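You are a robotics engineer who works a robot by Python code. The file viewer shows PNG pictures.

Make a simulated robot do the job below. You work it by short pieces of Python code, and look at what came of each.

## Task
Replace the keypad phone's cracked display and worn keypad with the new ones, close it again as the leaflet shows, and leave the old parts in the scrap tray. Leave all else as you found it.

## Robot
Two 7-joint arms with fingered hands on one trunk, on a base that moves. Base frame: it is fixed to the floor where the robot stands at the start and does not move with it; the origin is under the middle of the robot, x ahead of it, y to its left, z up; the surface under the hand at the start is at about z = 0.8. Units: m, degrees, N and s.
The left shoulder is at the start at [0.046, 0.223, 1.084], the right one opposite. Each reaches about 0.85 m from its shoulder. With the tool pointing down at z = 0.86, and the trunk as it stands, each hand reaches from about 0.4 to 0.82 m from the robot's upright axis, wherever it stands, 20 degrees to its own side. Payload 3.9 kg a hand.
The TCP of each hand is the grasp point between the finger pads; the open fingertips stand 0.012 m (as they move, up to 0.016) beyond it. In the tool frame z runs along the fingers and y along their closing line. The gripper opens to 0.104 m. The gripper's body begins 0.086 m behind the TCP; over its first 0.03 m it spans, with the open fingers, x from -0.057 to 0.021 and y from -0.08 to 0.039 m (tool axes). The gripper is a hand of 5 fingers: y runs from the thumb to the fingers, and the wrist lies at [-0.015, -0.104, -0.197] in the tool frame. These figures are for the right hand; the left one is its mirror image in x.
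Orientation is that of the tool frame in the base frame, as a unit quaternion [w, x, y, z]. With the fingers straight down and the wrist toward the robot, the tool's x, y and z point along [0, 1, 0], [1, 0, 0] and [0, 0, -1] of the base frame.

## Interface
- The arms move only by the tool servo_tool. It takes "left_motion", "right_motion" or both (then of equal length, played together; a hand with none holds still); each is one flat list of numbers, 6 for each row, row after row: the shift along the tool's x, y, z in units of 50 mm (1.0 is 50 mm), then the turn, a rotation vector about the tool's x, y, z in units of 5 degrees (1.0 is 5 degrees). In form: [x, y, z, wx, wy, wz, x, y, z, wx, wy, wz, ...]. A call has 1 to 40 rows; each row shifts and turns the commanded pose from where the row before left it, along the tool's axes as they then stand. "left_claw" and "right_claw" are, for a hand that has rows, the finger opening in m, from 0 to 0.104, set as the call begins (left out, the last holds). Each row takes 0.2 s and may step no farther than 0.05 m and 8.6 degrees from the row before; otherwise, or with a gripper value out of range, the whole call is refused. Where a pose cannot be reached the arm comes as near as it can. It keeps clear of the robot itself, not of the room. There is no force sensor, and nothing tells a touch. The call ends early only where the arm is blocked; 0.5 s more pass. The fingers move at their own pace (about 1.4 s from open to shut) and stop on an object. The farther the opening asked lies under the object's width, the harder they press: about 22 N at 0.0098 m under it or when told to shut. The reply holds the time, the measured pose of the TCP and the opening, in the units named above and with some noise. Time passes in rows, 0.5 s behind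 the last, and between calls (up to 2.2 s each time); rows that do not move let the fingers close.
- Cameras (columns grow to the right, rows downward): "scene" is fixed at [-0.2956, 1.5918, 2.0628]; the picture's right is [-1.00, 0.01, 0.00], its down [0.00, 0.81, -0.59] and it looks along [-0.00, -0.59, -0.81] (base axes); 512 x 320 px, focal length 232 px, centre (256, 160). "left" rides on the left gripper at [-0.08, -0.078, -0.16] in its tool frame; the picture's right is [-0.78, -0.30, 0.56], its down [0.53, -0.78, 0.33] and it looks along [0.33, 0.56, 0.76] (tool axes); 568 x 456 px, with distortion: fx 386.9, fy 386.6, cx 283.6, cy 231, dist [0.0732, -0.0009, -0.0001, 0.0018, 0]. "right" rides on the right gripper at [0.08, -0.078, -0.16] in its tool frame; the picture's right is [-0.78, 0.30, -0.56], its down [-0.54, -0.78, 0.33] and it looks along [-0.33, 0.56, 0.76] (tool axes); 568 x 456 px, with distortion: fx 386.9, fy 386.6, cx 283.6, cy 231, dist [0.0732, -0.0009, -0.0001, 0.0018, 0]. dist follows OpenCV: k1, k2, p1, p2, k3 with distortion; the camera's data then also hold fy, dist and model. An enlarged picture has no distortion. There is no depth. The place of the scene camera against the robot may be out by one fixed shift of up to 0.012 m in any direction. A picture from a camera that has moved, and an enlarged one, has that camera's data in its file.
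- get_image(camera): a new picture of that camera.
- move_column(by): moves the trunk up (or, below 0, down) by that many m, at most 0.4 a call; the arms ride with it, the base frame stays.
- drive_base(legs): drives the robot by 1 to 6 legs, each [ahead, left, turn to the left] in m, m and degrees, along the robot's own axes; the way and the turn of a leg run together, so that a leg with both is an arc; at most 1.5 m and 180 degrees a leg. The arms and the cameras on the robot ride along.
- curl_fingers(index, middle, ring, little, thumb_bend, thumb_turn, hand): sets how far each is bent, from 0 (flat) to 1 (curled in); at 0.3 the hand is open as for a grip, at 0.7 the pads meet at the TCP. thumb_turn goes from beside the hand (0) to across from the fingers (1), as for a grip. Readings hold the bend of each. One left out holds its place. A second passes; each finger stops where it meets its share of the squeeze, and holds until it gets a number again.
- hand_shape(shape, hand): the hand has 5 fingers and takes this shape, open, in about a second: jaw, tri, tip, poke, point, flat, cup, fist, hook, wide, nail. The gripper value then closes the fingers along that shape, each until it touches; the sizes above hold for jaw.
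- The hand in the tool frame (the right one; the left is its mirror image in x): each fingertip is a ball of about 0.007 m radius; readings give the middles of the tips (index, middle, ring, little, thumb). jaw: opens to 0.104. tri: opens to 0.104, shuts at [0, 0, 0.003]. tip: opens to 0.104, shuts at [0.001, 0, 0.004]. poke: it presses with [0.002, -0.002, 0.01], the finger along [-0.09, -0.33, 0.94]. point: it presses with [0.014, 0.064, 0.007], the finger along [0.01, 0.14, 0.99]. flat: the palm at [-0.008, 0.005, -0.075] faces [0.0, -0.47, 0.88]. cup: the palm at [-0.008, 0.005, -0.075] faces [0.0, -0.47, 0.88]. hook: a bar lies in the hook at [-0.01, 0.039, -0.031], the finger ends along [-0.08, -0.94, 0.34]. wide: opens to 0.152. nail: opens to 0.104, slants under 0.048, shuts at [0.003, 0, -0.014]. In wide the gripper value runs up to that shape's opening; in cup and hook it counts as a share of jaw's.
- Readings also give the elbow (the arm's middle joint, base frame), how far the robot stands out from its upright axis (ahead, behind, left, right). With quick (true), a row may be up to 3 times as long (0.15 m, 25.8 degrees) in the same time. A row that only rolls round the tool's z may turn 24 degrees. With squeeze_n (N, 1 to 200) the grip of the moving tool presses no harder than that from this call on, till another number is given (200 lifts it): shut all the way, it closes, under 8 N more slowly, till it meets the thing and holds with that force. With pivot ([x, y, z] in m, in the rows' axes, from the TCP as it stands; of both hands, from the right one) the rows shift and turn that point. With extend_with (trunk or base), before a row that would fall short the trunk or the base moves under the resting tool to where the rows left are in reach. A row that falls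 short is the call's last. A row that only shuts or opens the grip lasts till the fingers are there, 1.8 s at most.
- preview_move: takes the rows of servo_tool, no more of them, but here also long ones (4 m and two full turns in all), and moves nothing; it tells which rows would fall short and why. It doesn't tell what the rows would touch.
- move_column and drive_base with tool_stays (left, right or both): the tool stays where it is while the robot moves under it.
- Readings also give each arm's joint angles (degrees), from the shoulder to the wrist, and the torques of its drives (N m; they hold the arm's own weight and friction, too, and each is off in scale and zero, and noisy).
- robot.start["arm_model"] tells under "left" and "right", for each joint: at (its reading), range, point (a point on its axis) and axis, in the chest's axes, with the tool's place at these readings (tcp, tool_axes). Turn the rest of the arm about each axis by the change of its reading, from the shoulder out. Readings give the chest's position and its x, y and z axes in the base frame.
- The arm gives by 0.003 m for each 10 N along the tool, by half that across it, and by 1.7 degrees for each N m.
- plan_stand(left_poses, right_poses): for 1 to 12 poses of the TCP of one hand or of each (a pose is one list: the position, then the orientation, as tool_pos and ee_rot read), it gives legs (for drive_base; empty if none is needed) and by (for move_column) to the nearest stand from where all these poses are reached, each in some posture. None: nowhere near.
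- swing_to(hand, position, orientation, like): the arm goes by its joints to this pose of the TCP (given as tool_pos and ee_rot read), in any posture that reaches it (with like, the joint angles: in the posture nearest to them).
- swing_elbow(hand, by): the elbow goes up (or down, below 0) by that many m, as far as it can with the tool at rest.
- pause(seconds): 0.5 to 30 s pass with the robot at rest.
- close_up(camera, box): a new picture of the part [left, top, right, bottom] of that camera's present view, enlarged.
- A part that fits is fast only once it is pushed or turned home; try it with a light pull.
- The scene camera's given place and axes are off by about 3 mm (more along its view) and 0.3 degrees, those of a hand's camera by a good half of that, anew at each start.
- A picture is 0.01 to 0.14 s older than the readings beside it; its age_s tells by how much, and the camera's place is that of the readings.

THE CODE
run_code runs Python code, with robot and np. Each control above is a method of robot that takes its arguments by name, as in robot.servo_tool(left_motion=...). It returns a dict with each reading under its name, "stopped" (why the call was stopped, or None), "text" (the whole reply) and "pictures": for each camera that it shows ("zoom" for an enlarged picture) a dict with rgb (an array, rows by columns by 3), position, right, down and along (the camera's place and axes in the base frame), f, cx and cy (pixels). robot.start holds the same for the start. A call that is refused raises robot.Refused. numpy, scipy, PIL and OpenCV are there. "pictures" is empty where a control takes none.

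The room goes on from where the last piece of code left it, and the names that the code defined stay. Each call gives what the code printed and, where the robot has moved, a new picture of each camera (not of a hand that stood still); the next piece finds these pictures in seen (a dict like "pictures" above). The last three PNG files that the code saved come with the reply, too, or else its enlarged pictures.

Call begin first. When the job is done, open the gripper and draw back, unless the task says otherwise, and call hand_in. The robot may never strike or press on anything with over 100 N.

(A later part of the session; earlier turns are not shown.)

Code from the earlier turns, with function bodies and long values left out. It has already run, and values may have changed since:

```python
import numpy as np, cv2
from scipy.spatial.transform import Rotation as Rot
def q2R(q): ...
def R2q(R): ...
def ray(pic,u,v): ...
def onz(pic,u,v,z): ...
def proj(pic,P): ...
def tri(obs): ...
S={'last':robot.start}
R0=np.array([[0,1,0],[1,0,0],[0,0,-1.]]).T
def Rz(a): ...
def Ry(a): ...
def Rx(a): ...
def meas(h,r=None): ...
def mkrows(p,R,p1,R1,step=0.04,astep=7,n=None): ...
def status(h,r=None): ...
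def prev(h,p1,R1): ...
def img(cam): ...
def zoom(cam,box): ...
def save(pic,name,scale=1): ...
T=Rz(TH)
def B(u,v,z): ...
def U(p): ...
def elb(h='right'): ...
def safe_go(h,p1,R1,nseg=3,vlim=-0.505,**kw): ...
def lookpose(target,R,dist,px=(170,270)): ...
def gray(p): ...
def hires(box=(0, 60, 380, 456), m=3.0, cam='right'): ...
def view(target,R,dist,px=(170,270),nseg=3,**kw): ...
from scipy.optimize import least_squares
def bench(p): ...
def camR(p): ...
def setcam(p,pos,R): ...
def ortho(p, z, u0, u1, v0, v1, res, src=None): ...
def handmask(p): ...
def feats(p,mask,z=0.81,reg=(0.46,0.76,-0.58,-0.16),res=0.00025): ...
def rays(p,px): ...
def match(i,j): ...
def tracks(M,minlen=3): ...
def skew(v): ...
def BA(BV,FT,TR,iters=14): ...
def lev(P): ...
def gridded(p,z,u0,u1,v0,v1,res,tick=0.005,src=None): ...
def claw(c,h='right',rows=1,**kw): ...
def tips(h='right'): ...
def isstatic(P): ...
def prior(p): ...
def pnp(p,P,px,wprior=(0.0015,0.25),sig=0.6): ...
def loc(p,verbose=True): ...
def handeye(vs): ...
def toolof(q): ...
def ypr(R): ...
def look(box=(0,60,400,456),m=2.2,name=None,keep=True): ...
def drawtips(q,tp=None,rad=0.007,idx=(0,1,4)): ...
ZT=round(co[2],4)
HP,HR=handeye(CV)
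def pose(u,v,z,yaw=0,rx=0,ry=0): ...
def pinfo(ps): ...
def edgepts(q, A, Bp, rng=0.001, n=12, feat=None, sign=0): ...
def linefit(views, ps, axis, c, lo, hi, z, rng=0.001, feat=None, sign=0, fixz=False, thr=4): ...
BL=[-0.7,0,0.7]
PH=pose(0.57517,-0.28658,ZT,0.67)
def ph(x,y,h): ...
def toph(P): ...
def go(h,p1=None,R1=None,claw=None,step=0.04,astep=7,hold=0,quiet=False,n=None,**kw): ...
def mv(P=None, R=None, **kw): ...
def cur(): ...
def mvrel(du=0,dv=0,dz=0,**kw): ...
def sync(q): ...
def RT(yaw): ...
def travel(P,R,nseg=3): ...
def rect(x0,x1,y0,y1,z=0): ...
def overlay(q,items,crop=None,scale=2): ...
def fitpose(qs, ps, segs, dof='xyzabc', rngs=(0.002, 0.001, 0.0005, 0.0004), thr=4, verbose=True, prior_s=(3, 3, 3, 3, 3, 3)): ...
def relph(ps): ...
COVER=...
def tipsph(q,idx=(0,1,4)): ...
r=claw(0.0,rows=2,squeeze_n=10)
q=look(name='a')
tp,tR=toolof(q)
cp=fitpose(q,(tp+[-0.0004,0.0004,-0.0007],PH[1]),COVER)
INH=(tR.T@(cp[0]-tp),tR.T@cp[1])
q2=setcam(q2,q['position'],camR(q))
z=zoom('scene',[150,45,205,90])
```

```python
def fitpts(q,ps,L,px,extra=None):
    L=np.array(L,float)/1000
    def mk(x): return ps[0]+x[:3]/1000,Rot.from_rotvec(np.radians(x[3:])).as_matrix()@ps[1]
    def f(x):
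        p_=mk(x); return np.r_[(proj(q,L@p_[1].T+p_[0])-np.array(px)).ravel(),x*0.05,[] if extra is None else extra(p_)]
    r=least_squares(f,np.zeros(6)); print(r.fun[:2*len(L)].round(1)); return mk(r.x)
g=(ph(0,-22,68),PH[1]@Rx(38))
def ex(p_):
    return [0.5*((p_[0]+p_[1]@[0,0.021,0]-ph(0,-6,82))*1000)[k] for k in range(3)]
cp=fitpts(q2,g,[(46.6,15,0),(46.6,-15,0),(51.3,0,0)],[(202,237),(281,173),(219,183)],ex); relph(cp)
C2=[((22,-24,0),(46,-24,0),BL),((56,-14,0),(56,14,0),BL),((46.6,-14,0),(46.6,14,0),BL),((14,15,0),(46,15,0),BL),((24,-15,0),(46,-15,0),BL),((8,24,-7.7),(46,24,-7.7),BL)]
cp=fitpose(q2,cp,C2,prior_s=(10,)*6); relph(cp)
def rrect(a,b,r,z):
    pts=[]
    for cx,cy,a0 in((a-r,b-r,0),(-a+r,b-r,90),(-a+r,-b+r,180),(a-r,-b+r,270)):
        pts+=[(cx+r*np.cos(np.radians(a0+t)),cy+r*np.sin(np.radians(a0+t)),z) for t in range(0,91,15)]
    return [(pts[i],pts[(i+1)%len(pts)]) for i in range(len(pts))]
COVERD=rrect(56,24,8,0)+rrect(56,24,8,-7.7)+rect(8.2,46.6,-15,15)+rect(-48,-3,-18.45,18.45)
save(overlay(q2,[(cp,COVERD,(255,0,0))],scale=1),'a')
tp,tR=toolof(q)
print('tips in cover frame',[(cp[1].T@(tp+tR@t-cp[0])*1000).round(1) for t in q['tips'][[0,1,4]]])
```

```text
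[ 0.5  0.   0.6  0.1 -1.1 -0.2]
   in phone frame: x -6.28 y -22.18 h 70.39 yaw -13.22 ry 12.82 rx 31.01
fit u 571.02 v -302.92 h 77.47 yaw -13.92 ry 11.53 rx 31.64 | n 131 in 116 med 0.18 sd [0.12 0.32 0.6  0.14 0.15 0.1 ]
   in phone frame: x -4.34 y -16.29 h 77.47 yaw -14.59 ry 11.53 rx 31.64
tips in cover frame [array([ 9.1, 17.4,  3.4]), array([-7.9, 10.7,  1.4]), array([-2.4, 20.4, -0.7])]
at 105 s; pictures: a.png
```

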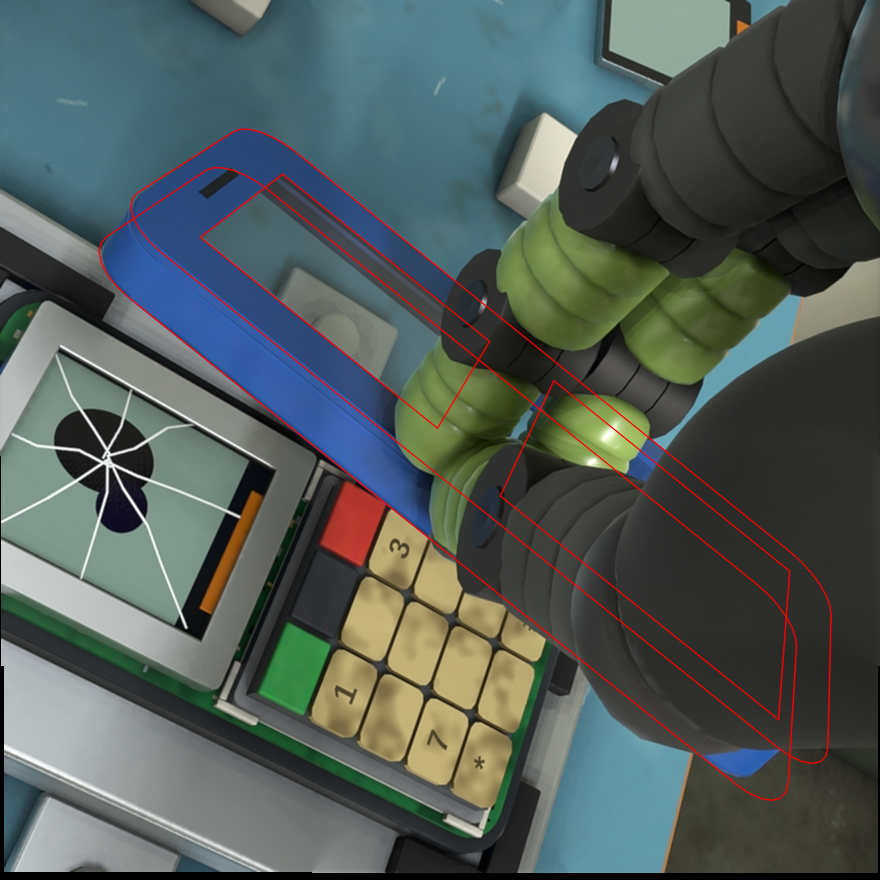

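```python
def polyd(q,ps,segs,pts):
    P=proj(q,np.array([s[0] for s in segs]+[segs[0][0]],float)/1000@ps[1].T+ps[0]); out=[]
    for p in np.array(pts,float):
        a,b=P[:-1],P[1:]; t=np.clip(((p-a)*(b-a)).sum(1)/((b-a)**2).sum(1),0,1); out.append(np.linalg.norm(a+t[:,None]*(b-a)-p,axis=1).min())
    return out
def ex(p_):
    return polyd(q2,p_,rrect(56,24,8,-7.7),[(710,757),(728,769),(745,776),(765,763),(429,535),(325,462),(130,299),(103,257)])+polyd(q2,p_,rrect(56,24,8,0),[(447,270),(290,147),(243,128),(160,178)])
cp=fitpts(q2,cp,[(46.6,15,0),(46.6,-15,0),(51.3,0,0)],[(202,237),(281,173),(219,183)],ex); relph(cp); print(np.round(ex(cp),1))
save(overlay(q2,[(cp,COVERD,(255,0,0))],scale=1),'a')
print('tips in cover frame',[(cp[1].T@(tp+tR@t-cp[0])*1000).round(1) for t in q['tips'][[0,1,4]]])
INH=(tR.T@(cp[0]-tp),tR.T@cp[1])
def tool_for(ps,inh=None):
    inh=inh or INH; R=ps[1]@inh[1].T; return ps[0]-R@inh[0],R
for yaw in(90,75,60):
    P,R=tool_for(pose(0.705,-0.205,ZT+0.010,yaw)); print(P.round(3),ypr(R),'wrist',(P+R@[-0.015,-0.104,-0.197]).round(3),'cam',(P+R@HP).round(3)); prev('right',T@P,T@R)
```

```text
[-3.   2.4  0.2 -1.  -2.7 -0.5]
   in phone frame: x -5.81 y -20.26 h 70.79 yaw -14.15 ry 11.36 rx 29.73
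[0.9 1.4 0.  0.3 0.4 7.  0.4 0.3 0.7 1.2 0.1 3.4]
tips in cover frame [array([ 8.4, 24.2,  7.7]), array([-8.7, 17.6,  5.4]), array([-3.1, 27.3,  3.7])]
[ 0.678 -0.208  0.817] [16.15 29.26 11.42] wrist [ 0.501 -0.285  0.929] cam [ 0.513 -0.182  0.916]
every row is in reach
right fingertips at the last pose, as now bent (base frame): [[0.583, -0.405, 0.82], [0.584, -0.423, 0.819], [0.537, -0.44, 0.87], [0.533, -0.451, 0.873], [0.577, -0.413, 0.817]]
[ 0.678 -0.2    0.817] [ 1.15 31.56  3.71] wrist [ 0.487 -0.23   0.929] cam [ 0.525 -0.133  0.916]
every row is in reach
right fingertips at the last pose, as now bent (base frame): [[0.588, -0.4, 0.82], [0.584, -0.417, 0.819], [0.534, -0.422, 0.87], [0.527, -0.432, 0.873], [0.579, -0.406, 0.817]]
[ 0.68  -0.193  0.817] [-13.85  31.49  -4.19] wrist [ 0.488 -0.173  0.929] cam [ 0.55  -0.089  0.916]
every row is in reach
right fingertips at the last pose, as now bent (base frame): [[0.593, -0.397, 0.82], [0.585, -0.413, 0.819], [0.535, -0.404, 0.87], [0.526, -0.412, 0.873], [0.583, -0.401, 0.817]]
at 105 s; pictures: scene, a.png
```

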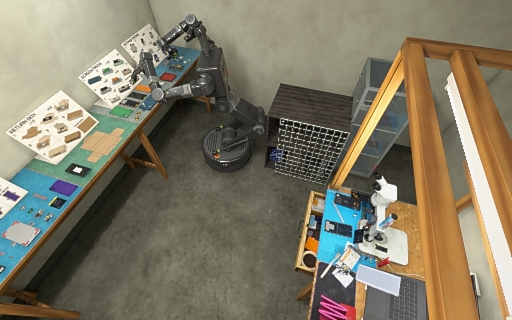

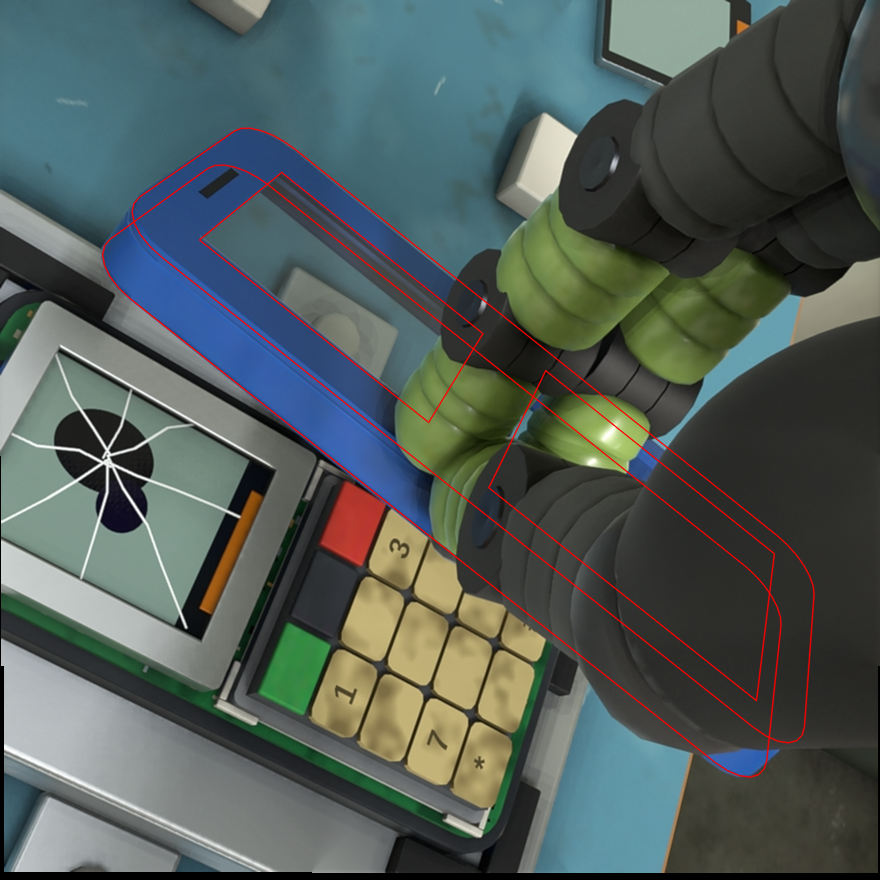

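```python
P,R=tool_for(pose(0.705,-0.205,ZT+0.065,80))
p_,R_=cur(); rv=Rot.from_matrix(R_.T@R).as_rotvec()
for i in range(1,4):
    mv(p_+(P-p_)*i/3+[0,0,0.008*(i<3)],R_@Rot.from_rotvec(rv*i/3).as_matrix(),step=0.006,astep=3.5); print(elb().round(3),S['last']['right_finger_gap'])
    if elb()[1]<-0.5: raise RuntimeError
mvrel(dz=-30,step=0.005,hold=1)
q=look(); sync(q); tp,tR=toolof(q)
cp=(tp+tR@INH[0],tR@INH[1]); print(pinfo(cp))
save(overlay(q,[(cp,COVERD,(255,0,0))],scale=1.2),'a')
z=zoom('scene',[145,50,200,95]); save(z,'b',2)
```

```text
[ 0.355 -0.386  1.208] 0.0
[ 0.339 -0.406  1.192] 0.0
[ 0.323 -0.436  1.157] 0.0
loc: 19/26 inliers, med 0.44 px, corr [ 1.04 -0.55  0.34 -0.09 -0.09 -0.  ]
tool by vision [ 678.22 -202.12  842.82] [ 5.81 31.2   6.34] | read [ 679.9 -202.6  841.9] [ 5.8  31.25  6.2 ] | cmd [ 677.7 -202.   840.7] [ 6.23 30.81  6.33]
u 705.74 v -204.45 h 35.60 yaw 79.76 ry -0.19 rx -0.08
at 114 s; pictures: scene, right, a.png, b.png
```

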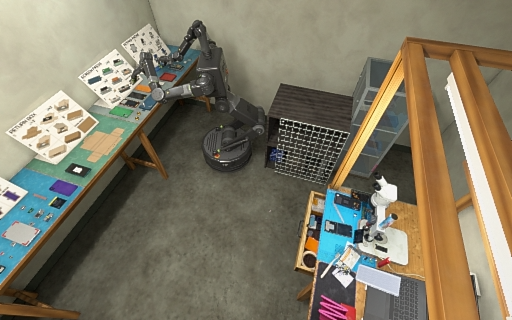

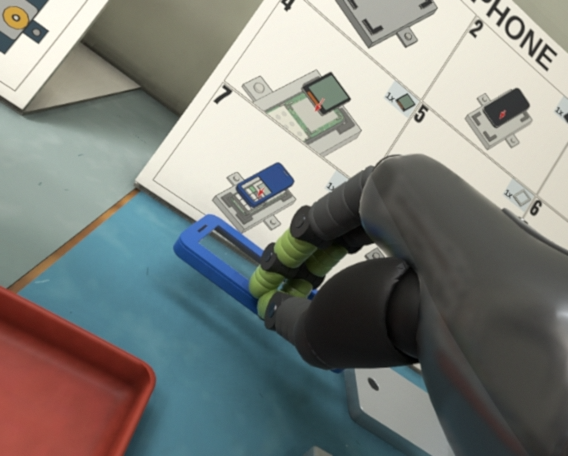

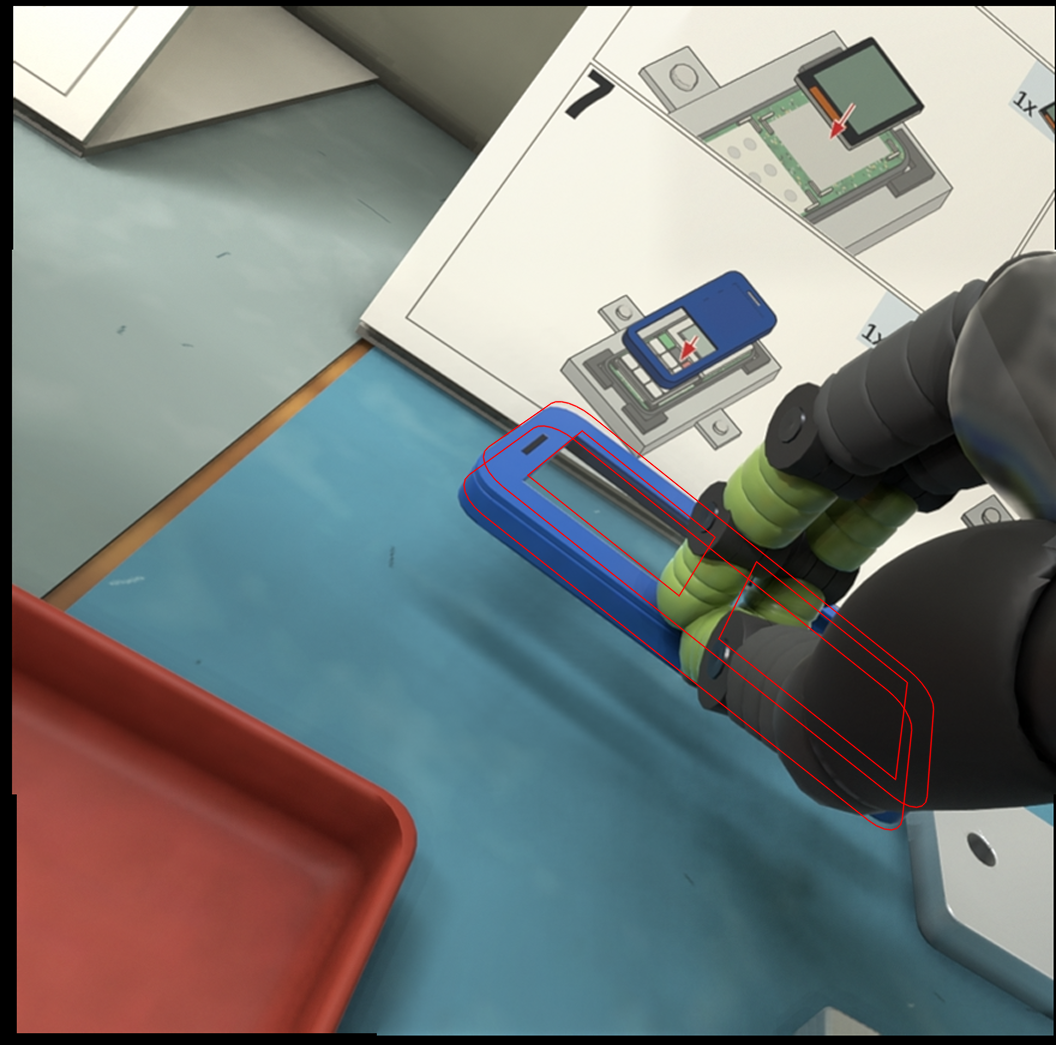

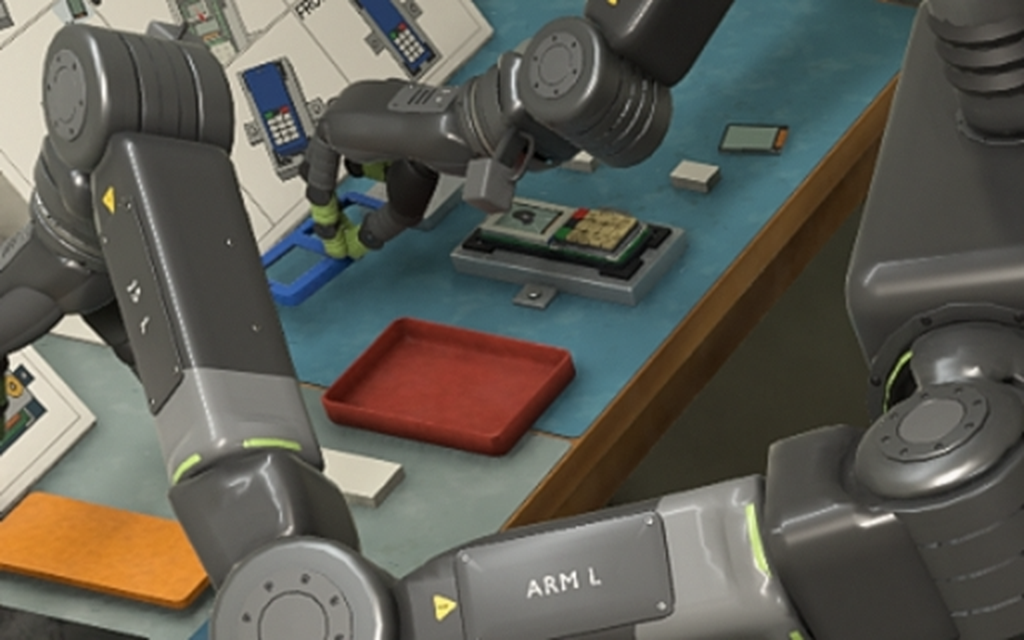

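```python
mvrel(dz=-18,step=0.004); mvrel(dz=-8,step=0.002,hold=1); print(S['last']['right_joint torques'])
save(zoom('right',[140,180,380,400]),'a',1.5)
r=claw(0.013,rows=3); print(r['right_finger_gap'])
save(zoom('right',[140,180,380,400]),'b',1.5)
```

```text
[9.7, 5.41, 8.63, -0.98, -0.51, -1.13, 0.13]
0.0117
at 118 s; pictures: scene, right, a.png, b.png
```

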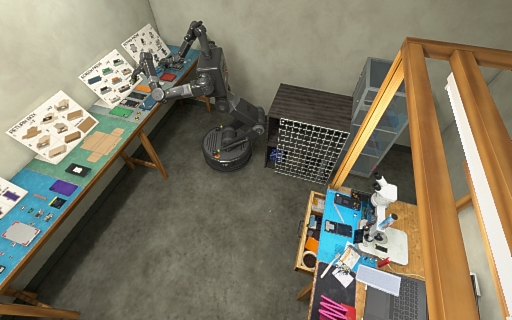

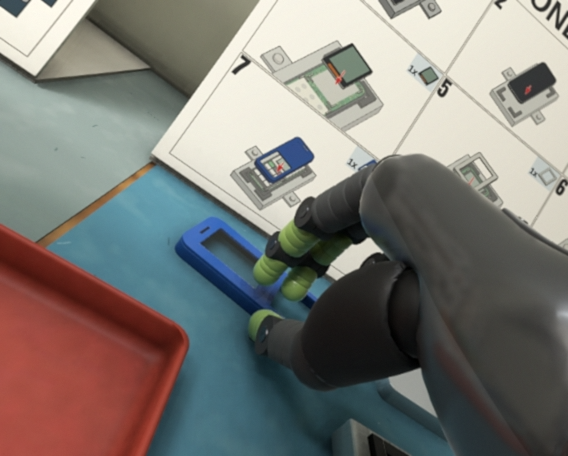

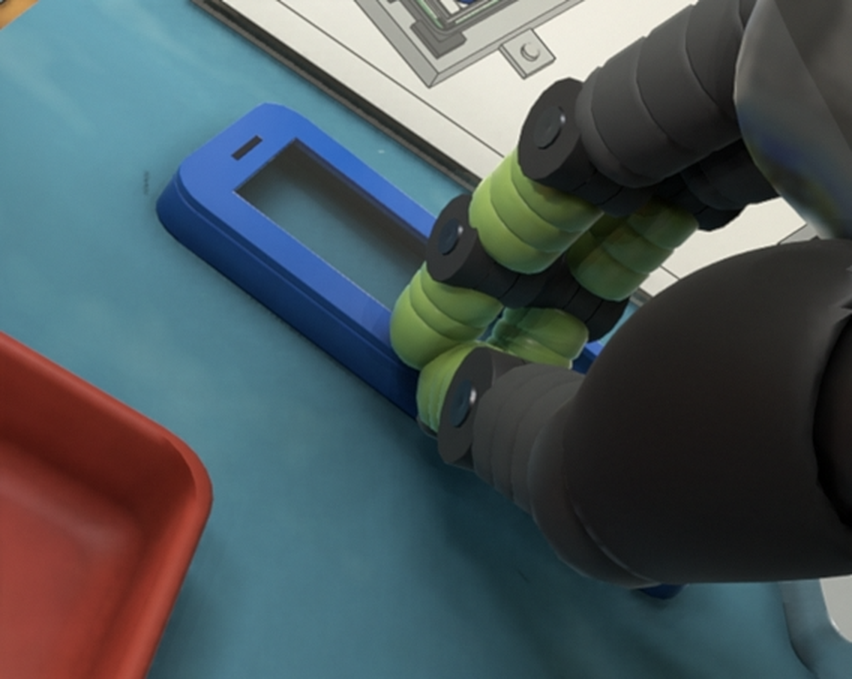

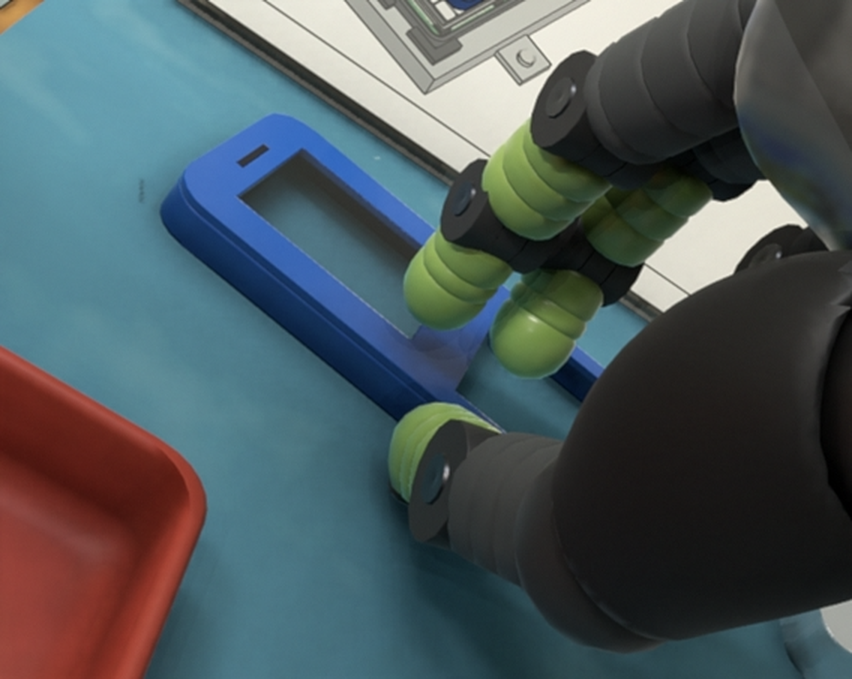

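```python
mvrel(du=-3,dz=15,step=0.005); mvrel(du=-10,dz=70,step=0.02)
S['last']=robot.hand_shape(shape='jaw',hand='right'); claw(0.104,rows=2)
def lookpose2(target,R,dist,px=(170,270)):
    d=HR@np.array([(px[0]-283.6)/386.9,(px[1]-231)/386.6,1]); d/=np.linalg.norm(d)
    return np.array(target)-R@d*dist-R@HP
def peek(target,R,dist,px=(170,270),nseg=3,name=None,box=(0,60,380,456),m=3):
    P=lookpose2(target,R,dist,px); travel(P,R,nseg); S['last']=robot.pause(seconds=0.5)
    q=look(box,m,name=name); sync(q); return q
O=[]
O.append(peek(ph(0,0,24),RT(-10),0.29,name='a'))
O.append(peek(ph(0,0,24),Rz(-30)@Ry(12)@R0,0.28,name='b',nseg=2))
O.append(peek(ph(0,0,24),RT(-90),0.28,name='c'))
```

```text
elbow [ 0.223 -0.369  1.342] joints [0.9, 144.6, -26.1, 122.2, 76.6, -19.3, 82.3]
loc: 129/157 inliers, med 0.38 px, corr [ 1.68 -0.01  0.05 -0.19 -0.14 -0.  ]
tool by vision [ 538.01 -314.26  931.9 ] [-9.56 -0.27 -0.08] | read [ 538.  -313.4  931.2] [-9.65 -0.32 -0.03] | cmd [ 538.7 -314.9  929.4] [-9.68 -0.34 -0.2 ]
elbow [ 0.252 -0.399  1.302] joints [-4.7, 134.4, -11.1, 110.7, 98.9, -46.0, 76.7]
loc: 128/153 inliers, med 0.36 px, corr [ 0.05 -0.17  0.12 -0.09 -0.08  0.05]
tool by vision [ 552.51 -314.81  924.54] [-30.02 -10.24   5.85] | read [ 551.4 -315.5  924.8] [-30.09 -10.31   5.9 ] | cmd [ 552.9 -315.3  923.3] [-30.15 -10.43   5.86]
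elbow [ 0.341 -0.352  1.265] joints [-31.0, 136.9, 23.0, 105.6, 99.8, -90.3, 147.0]
loc: 169/192 inliers, med 0.43 px, corr [-0.39 -1.29  0.44 -0.01  0.02  0.01]
tool by vision [ 539.63 -260.33  923.15] [-90.38  -0.31   0.1 ] | read [ 540.  -260.   924.2] [-90.4   -0.38   0.17] | cmd [ 539.7 -260.3  921.2] [-9.011e+01 -2.100e-01 -1.000e-02]
at 130 s; pictures: scene, right, a.png, b.png, c.png
```

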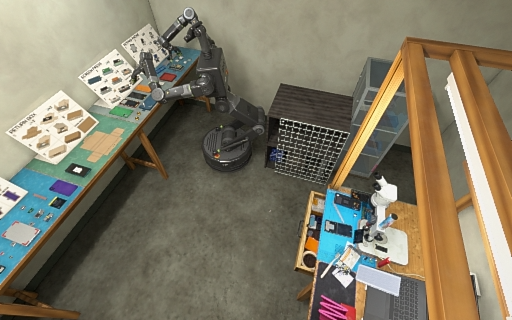

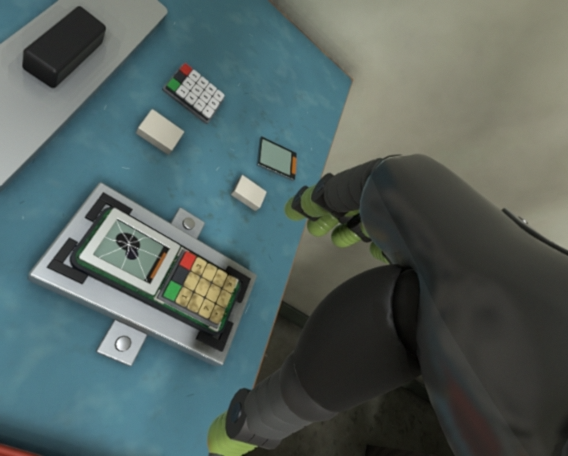

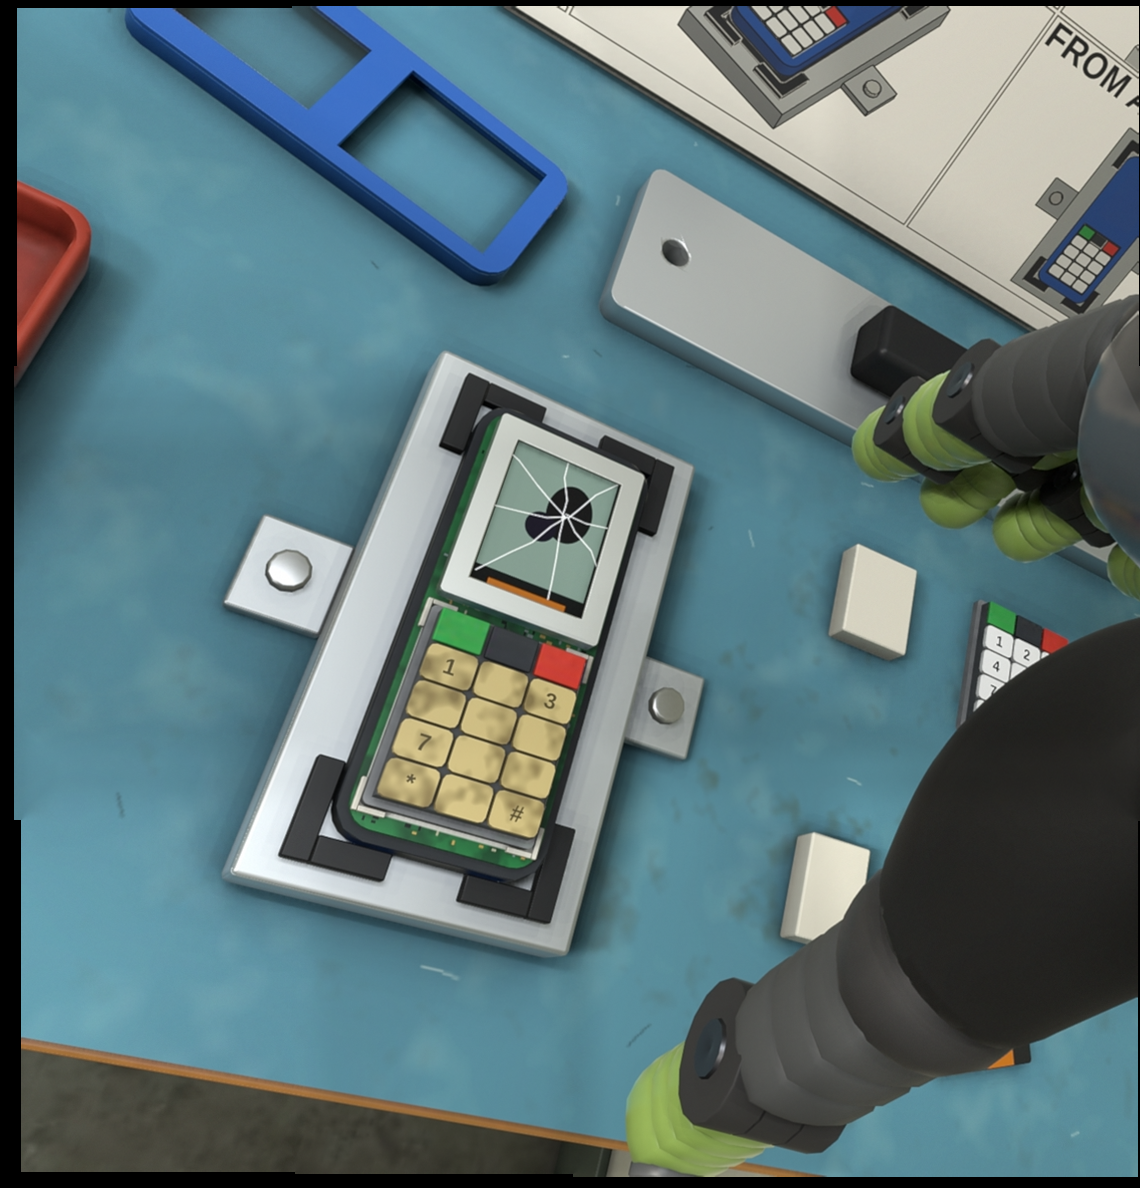

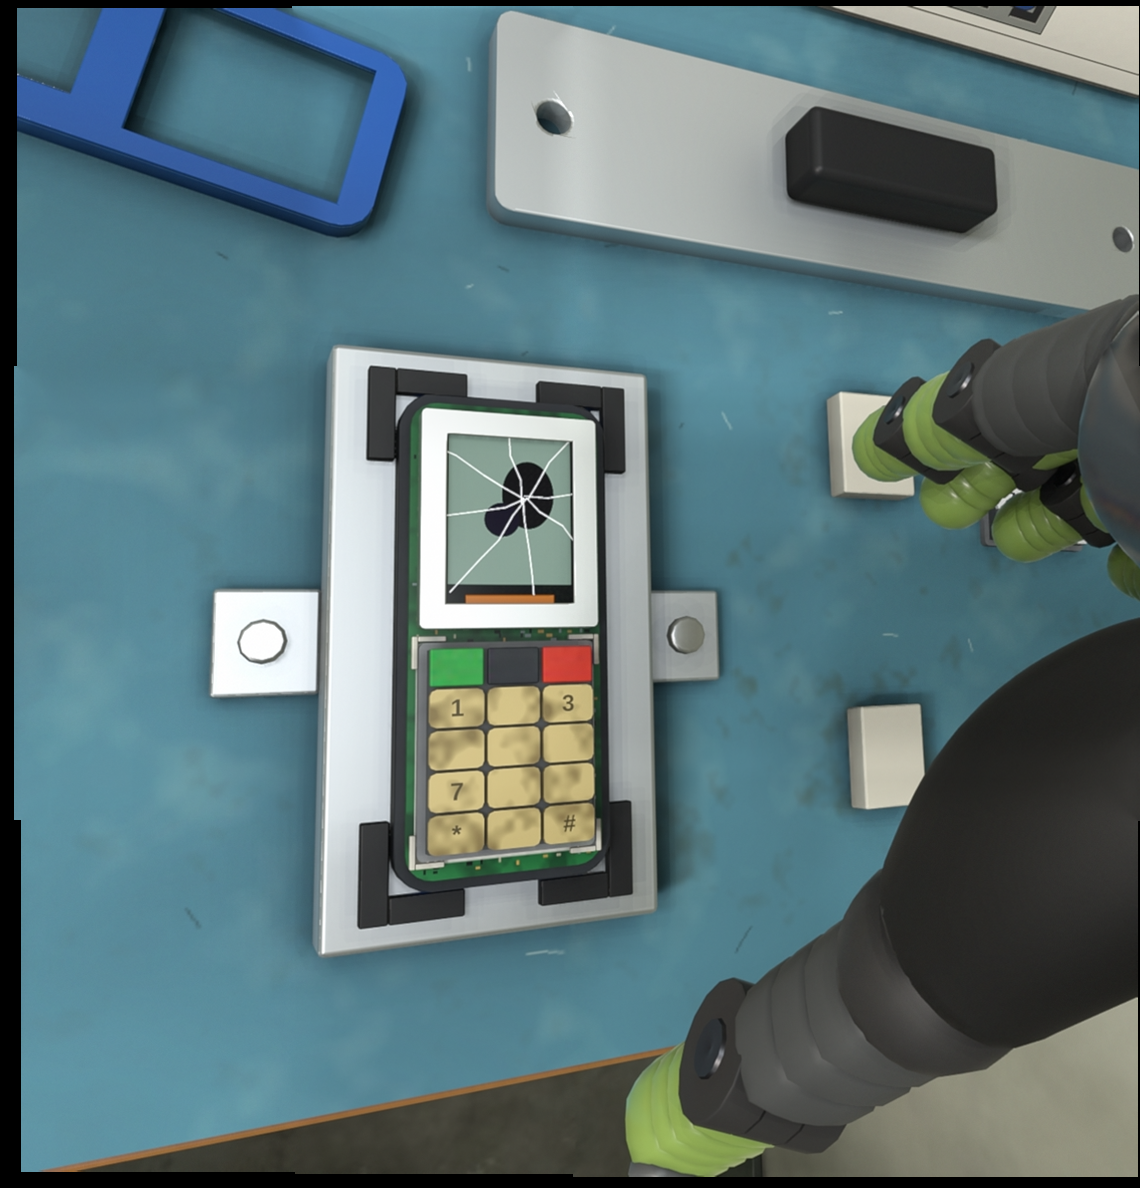

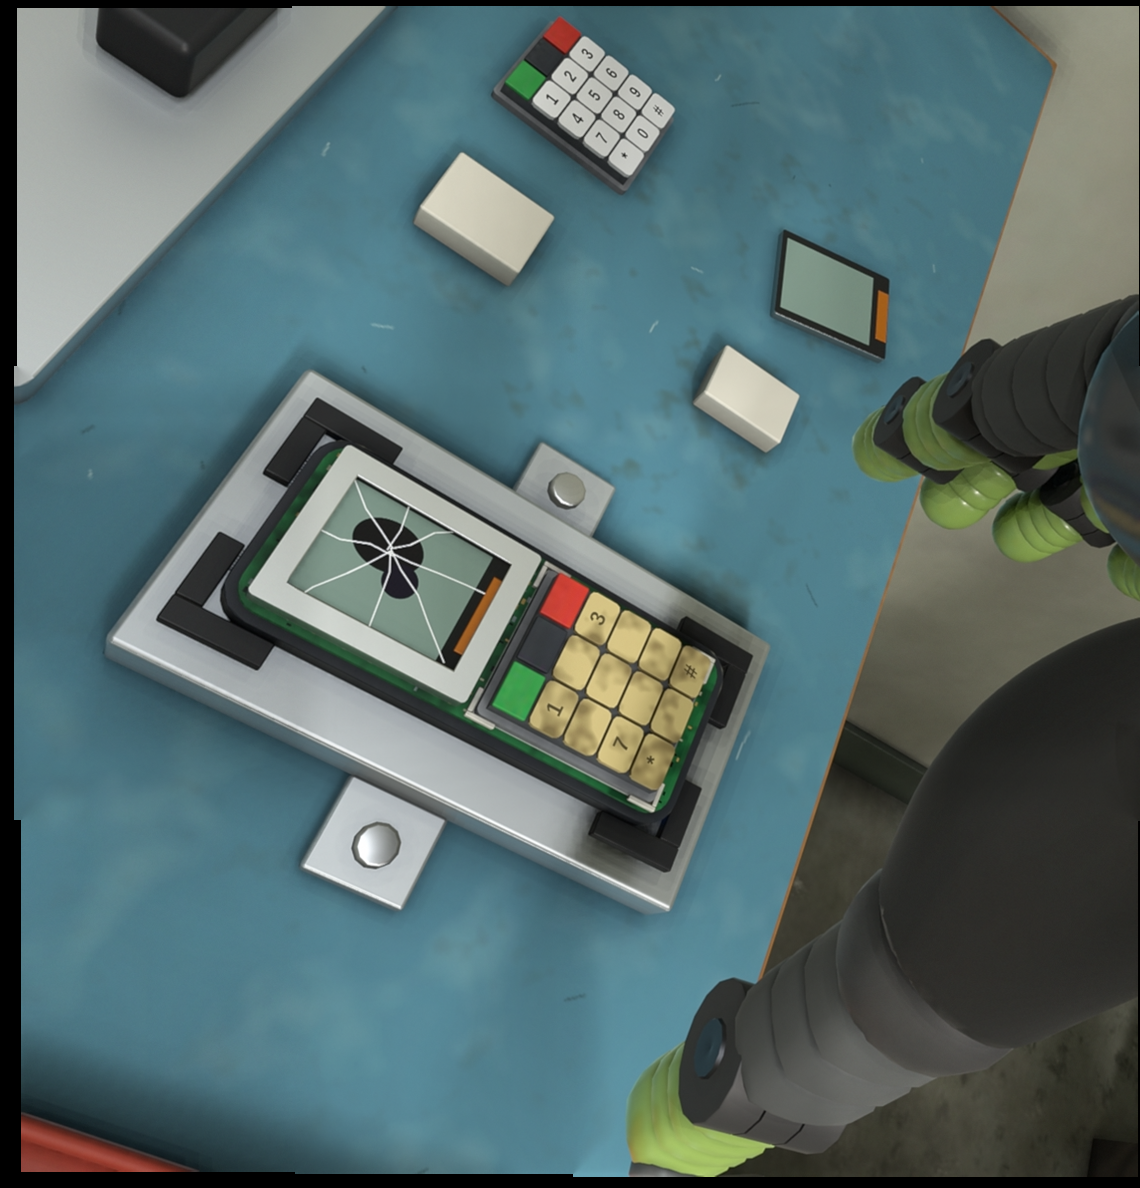

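```python
Rv=Rz(-60)@Ry(-22)@R0
P=lookpose2(ph(0,0,24),Rv,0.31,(215,230)); print(P, [ (P+Rv@t).round(3) for t in tips()[[0,4]]], P+Rv@HP); prev('right',T@P,T@Rv)
O.append(peek(ph(0,0,24),Rv,0.31,(215,230),name='a'))
qq=hires((120,140,310,330),6); qq=setcam(qq,O[-1]['position'],camR(O[-1])); save(qq,'b'); O.append(qq)
```

```text
[ 0.50385848 -0.20100974  0.89233226] [array([ 0.537, -0.246,  0.912]), array([ 0.477, -0.154,  0.868])] [ 0.50702894 -0.04827728  1.01109508]
every row is in reach
right fingertips at the last pose, as now bent (base frame): [[0.43, -0.404, 0.913], [0.414, -0.409, 0.912], [0.398, -0.41, 0.916], [0.38, -0.403, 0.929], [0.403, -0.298, 0.869]]
elbow [ 0.389 -0.289  1.239] joints [-46.5, 145.6, 35.2, 126.1, 74.7, -103.2, 159.4]
loc: 158/183 inliers, med 0.48 px, corr [ 0.3  -0.92  1.33 -0.08 -0.09 -0.01]
tool by vision [ 503.81 -200.72  892.33] [-60.11  11.23 -18.95] | read [ 503.2 -200.1  892.7] [-60.28  11.24 -18.86] | cmd [ 504.  -201.   890.4] [-59.75  10.98 -18.99]
at 134 s; pictures: scene, right, a.png, b.png
```

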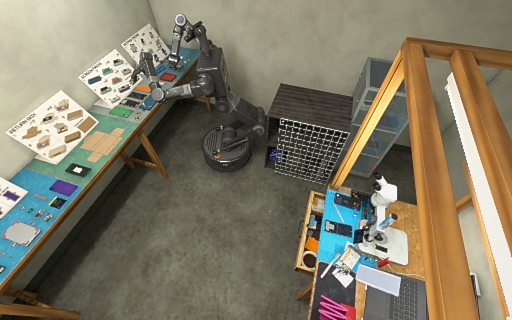

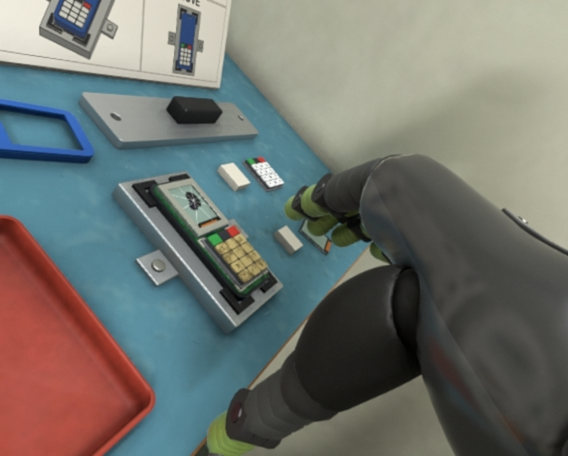

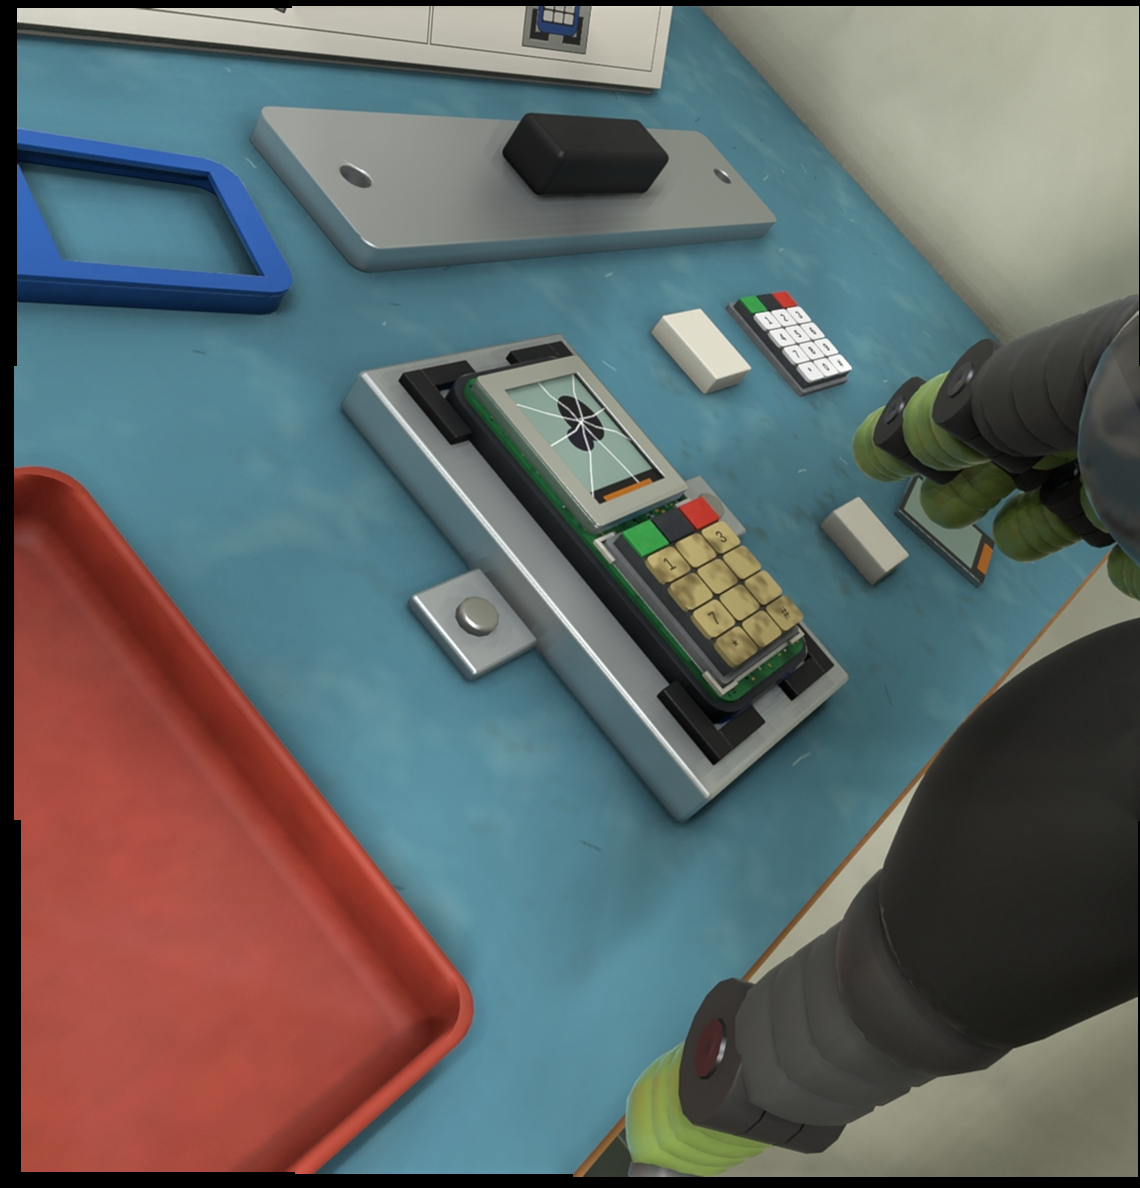

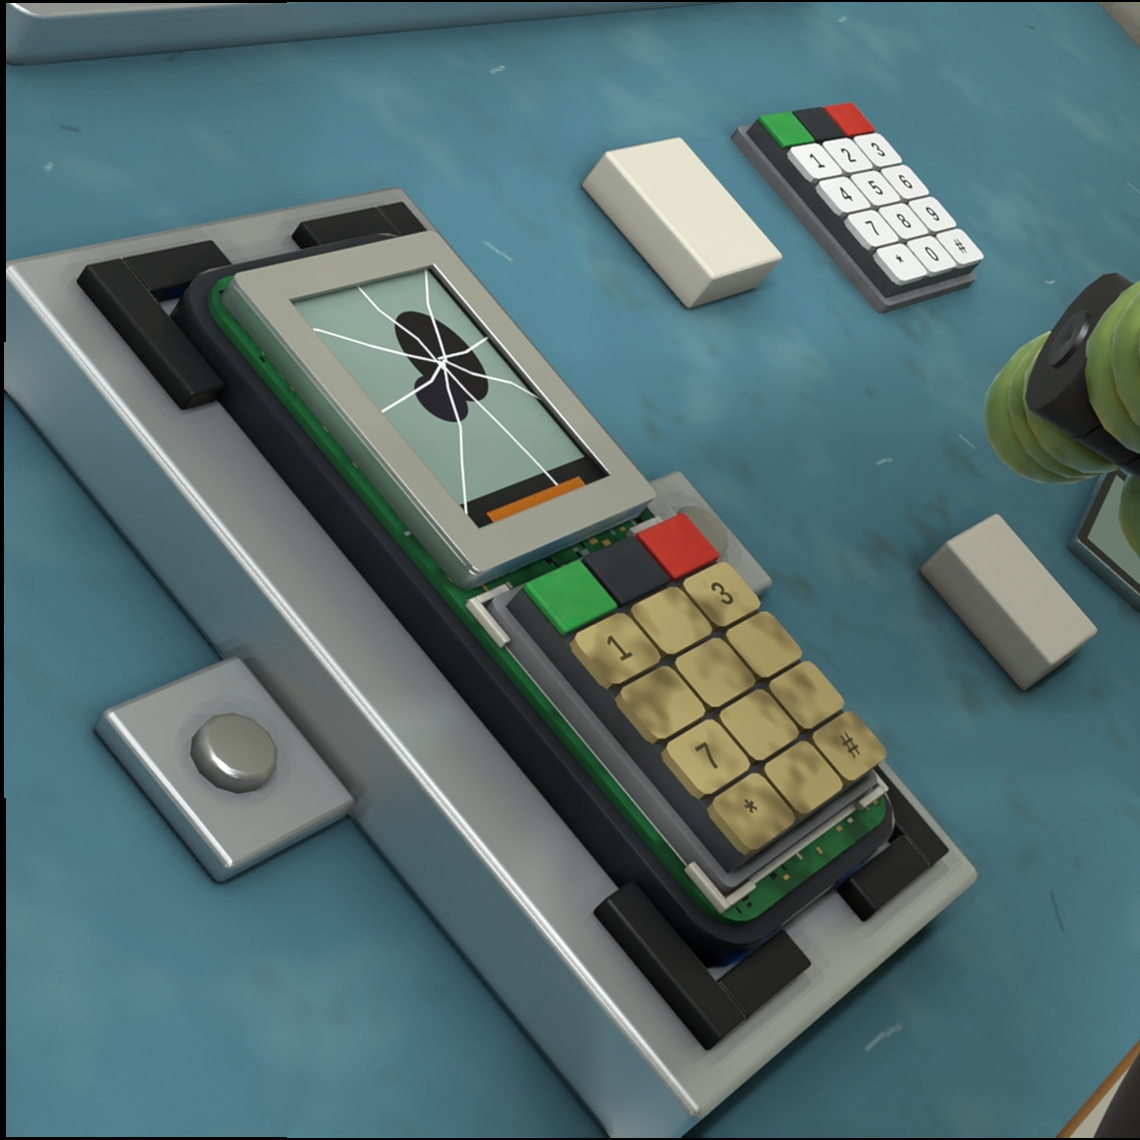

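```python
def inframe(q,ps):
    return setcam(q,ps[1].T@(q['position']-ps[0]),ps[1].T@camR(q))
def phview(q,h,x0=-58,x1=58,y0=-27,y1=27,res=0.1,ps=None,tick=5):
    return gridded(inframe(q,ps or PH),h/1000,x0/1000,x1/1000,y0/1000,y1/1000,res/1000,tick=tick/1000)
print([toph(q['position']).round(0) for q in O])
save(np.hstack([phview(O[i],21.2) for i in(1,2,4)]),'a')
save(np.hstack([phview(O[i],25.4) for i in(0,1,4)]),'b')
```

```text
[array([-98.,  64., 290.]), array([-19.,  62., 295.]), array([ 46., 102., 281.]), array([-66., 239., 210.]), array([-66., 239., 210.])]
at 134 s; pictures: a.png, b.png
```

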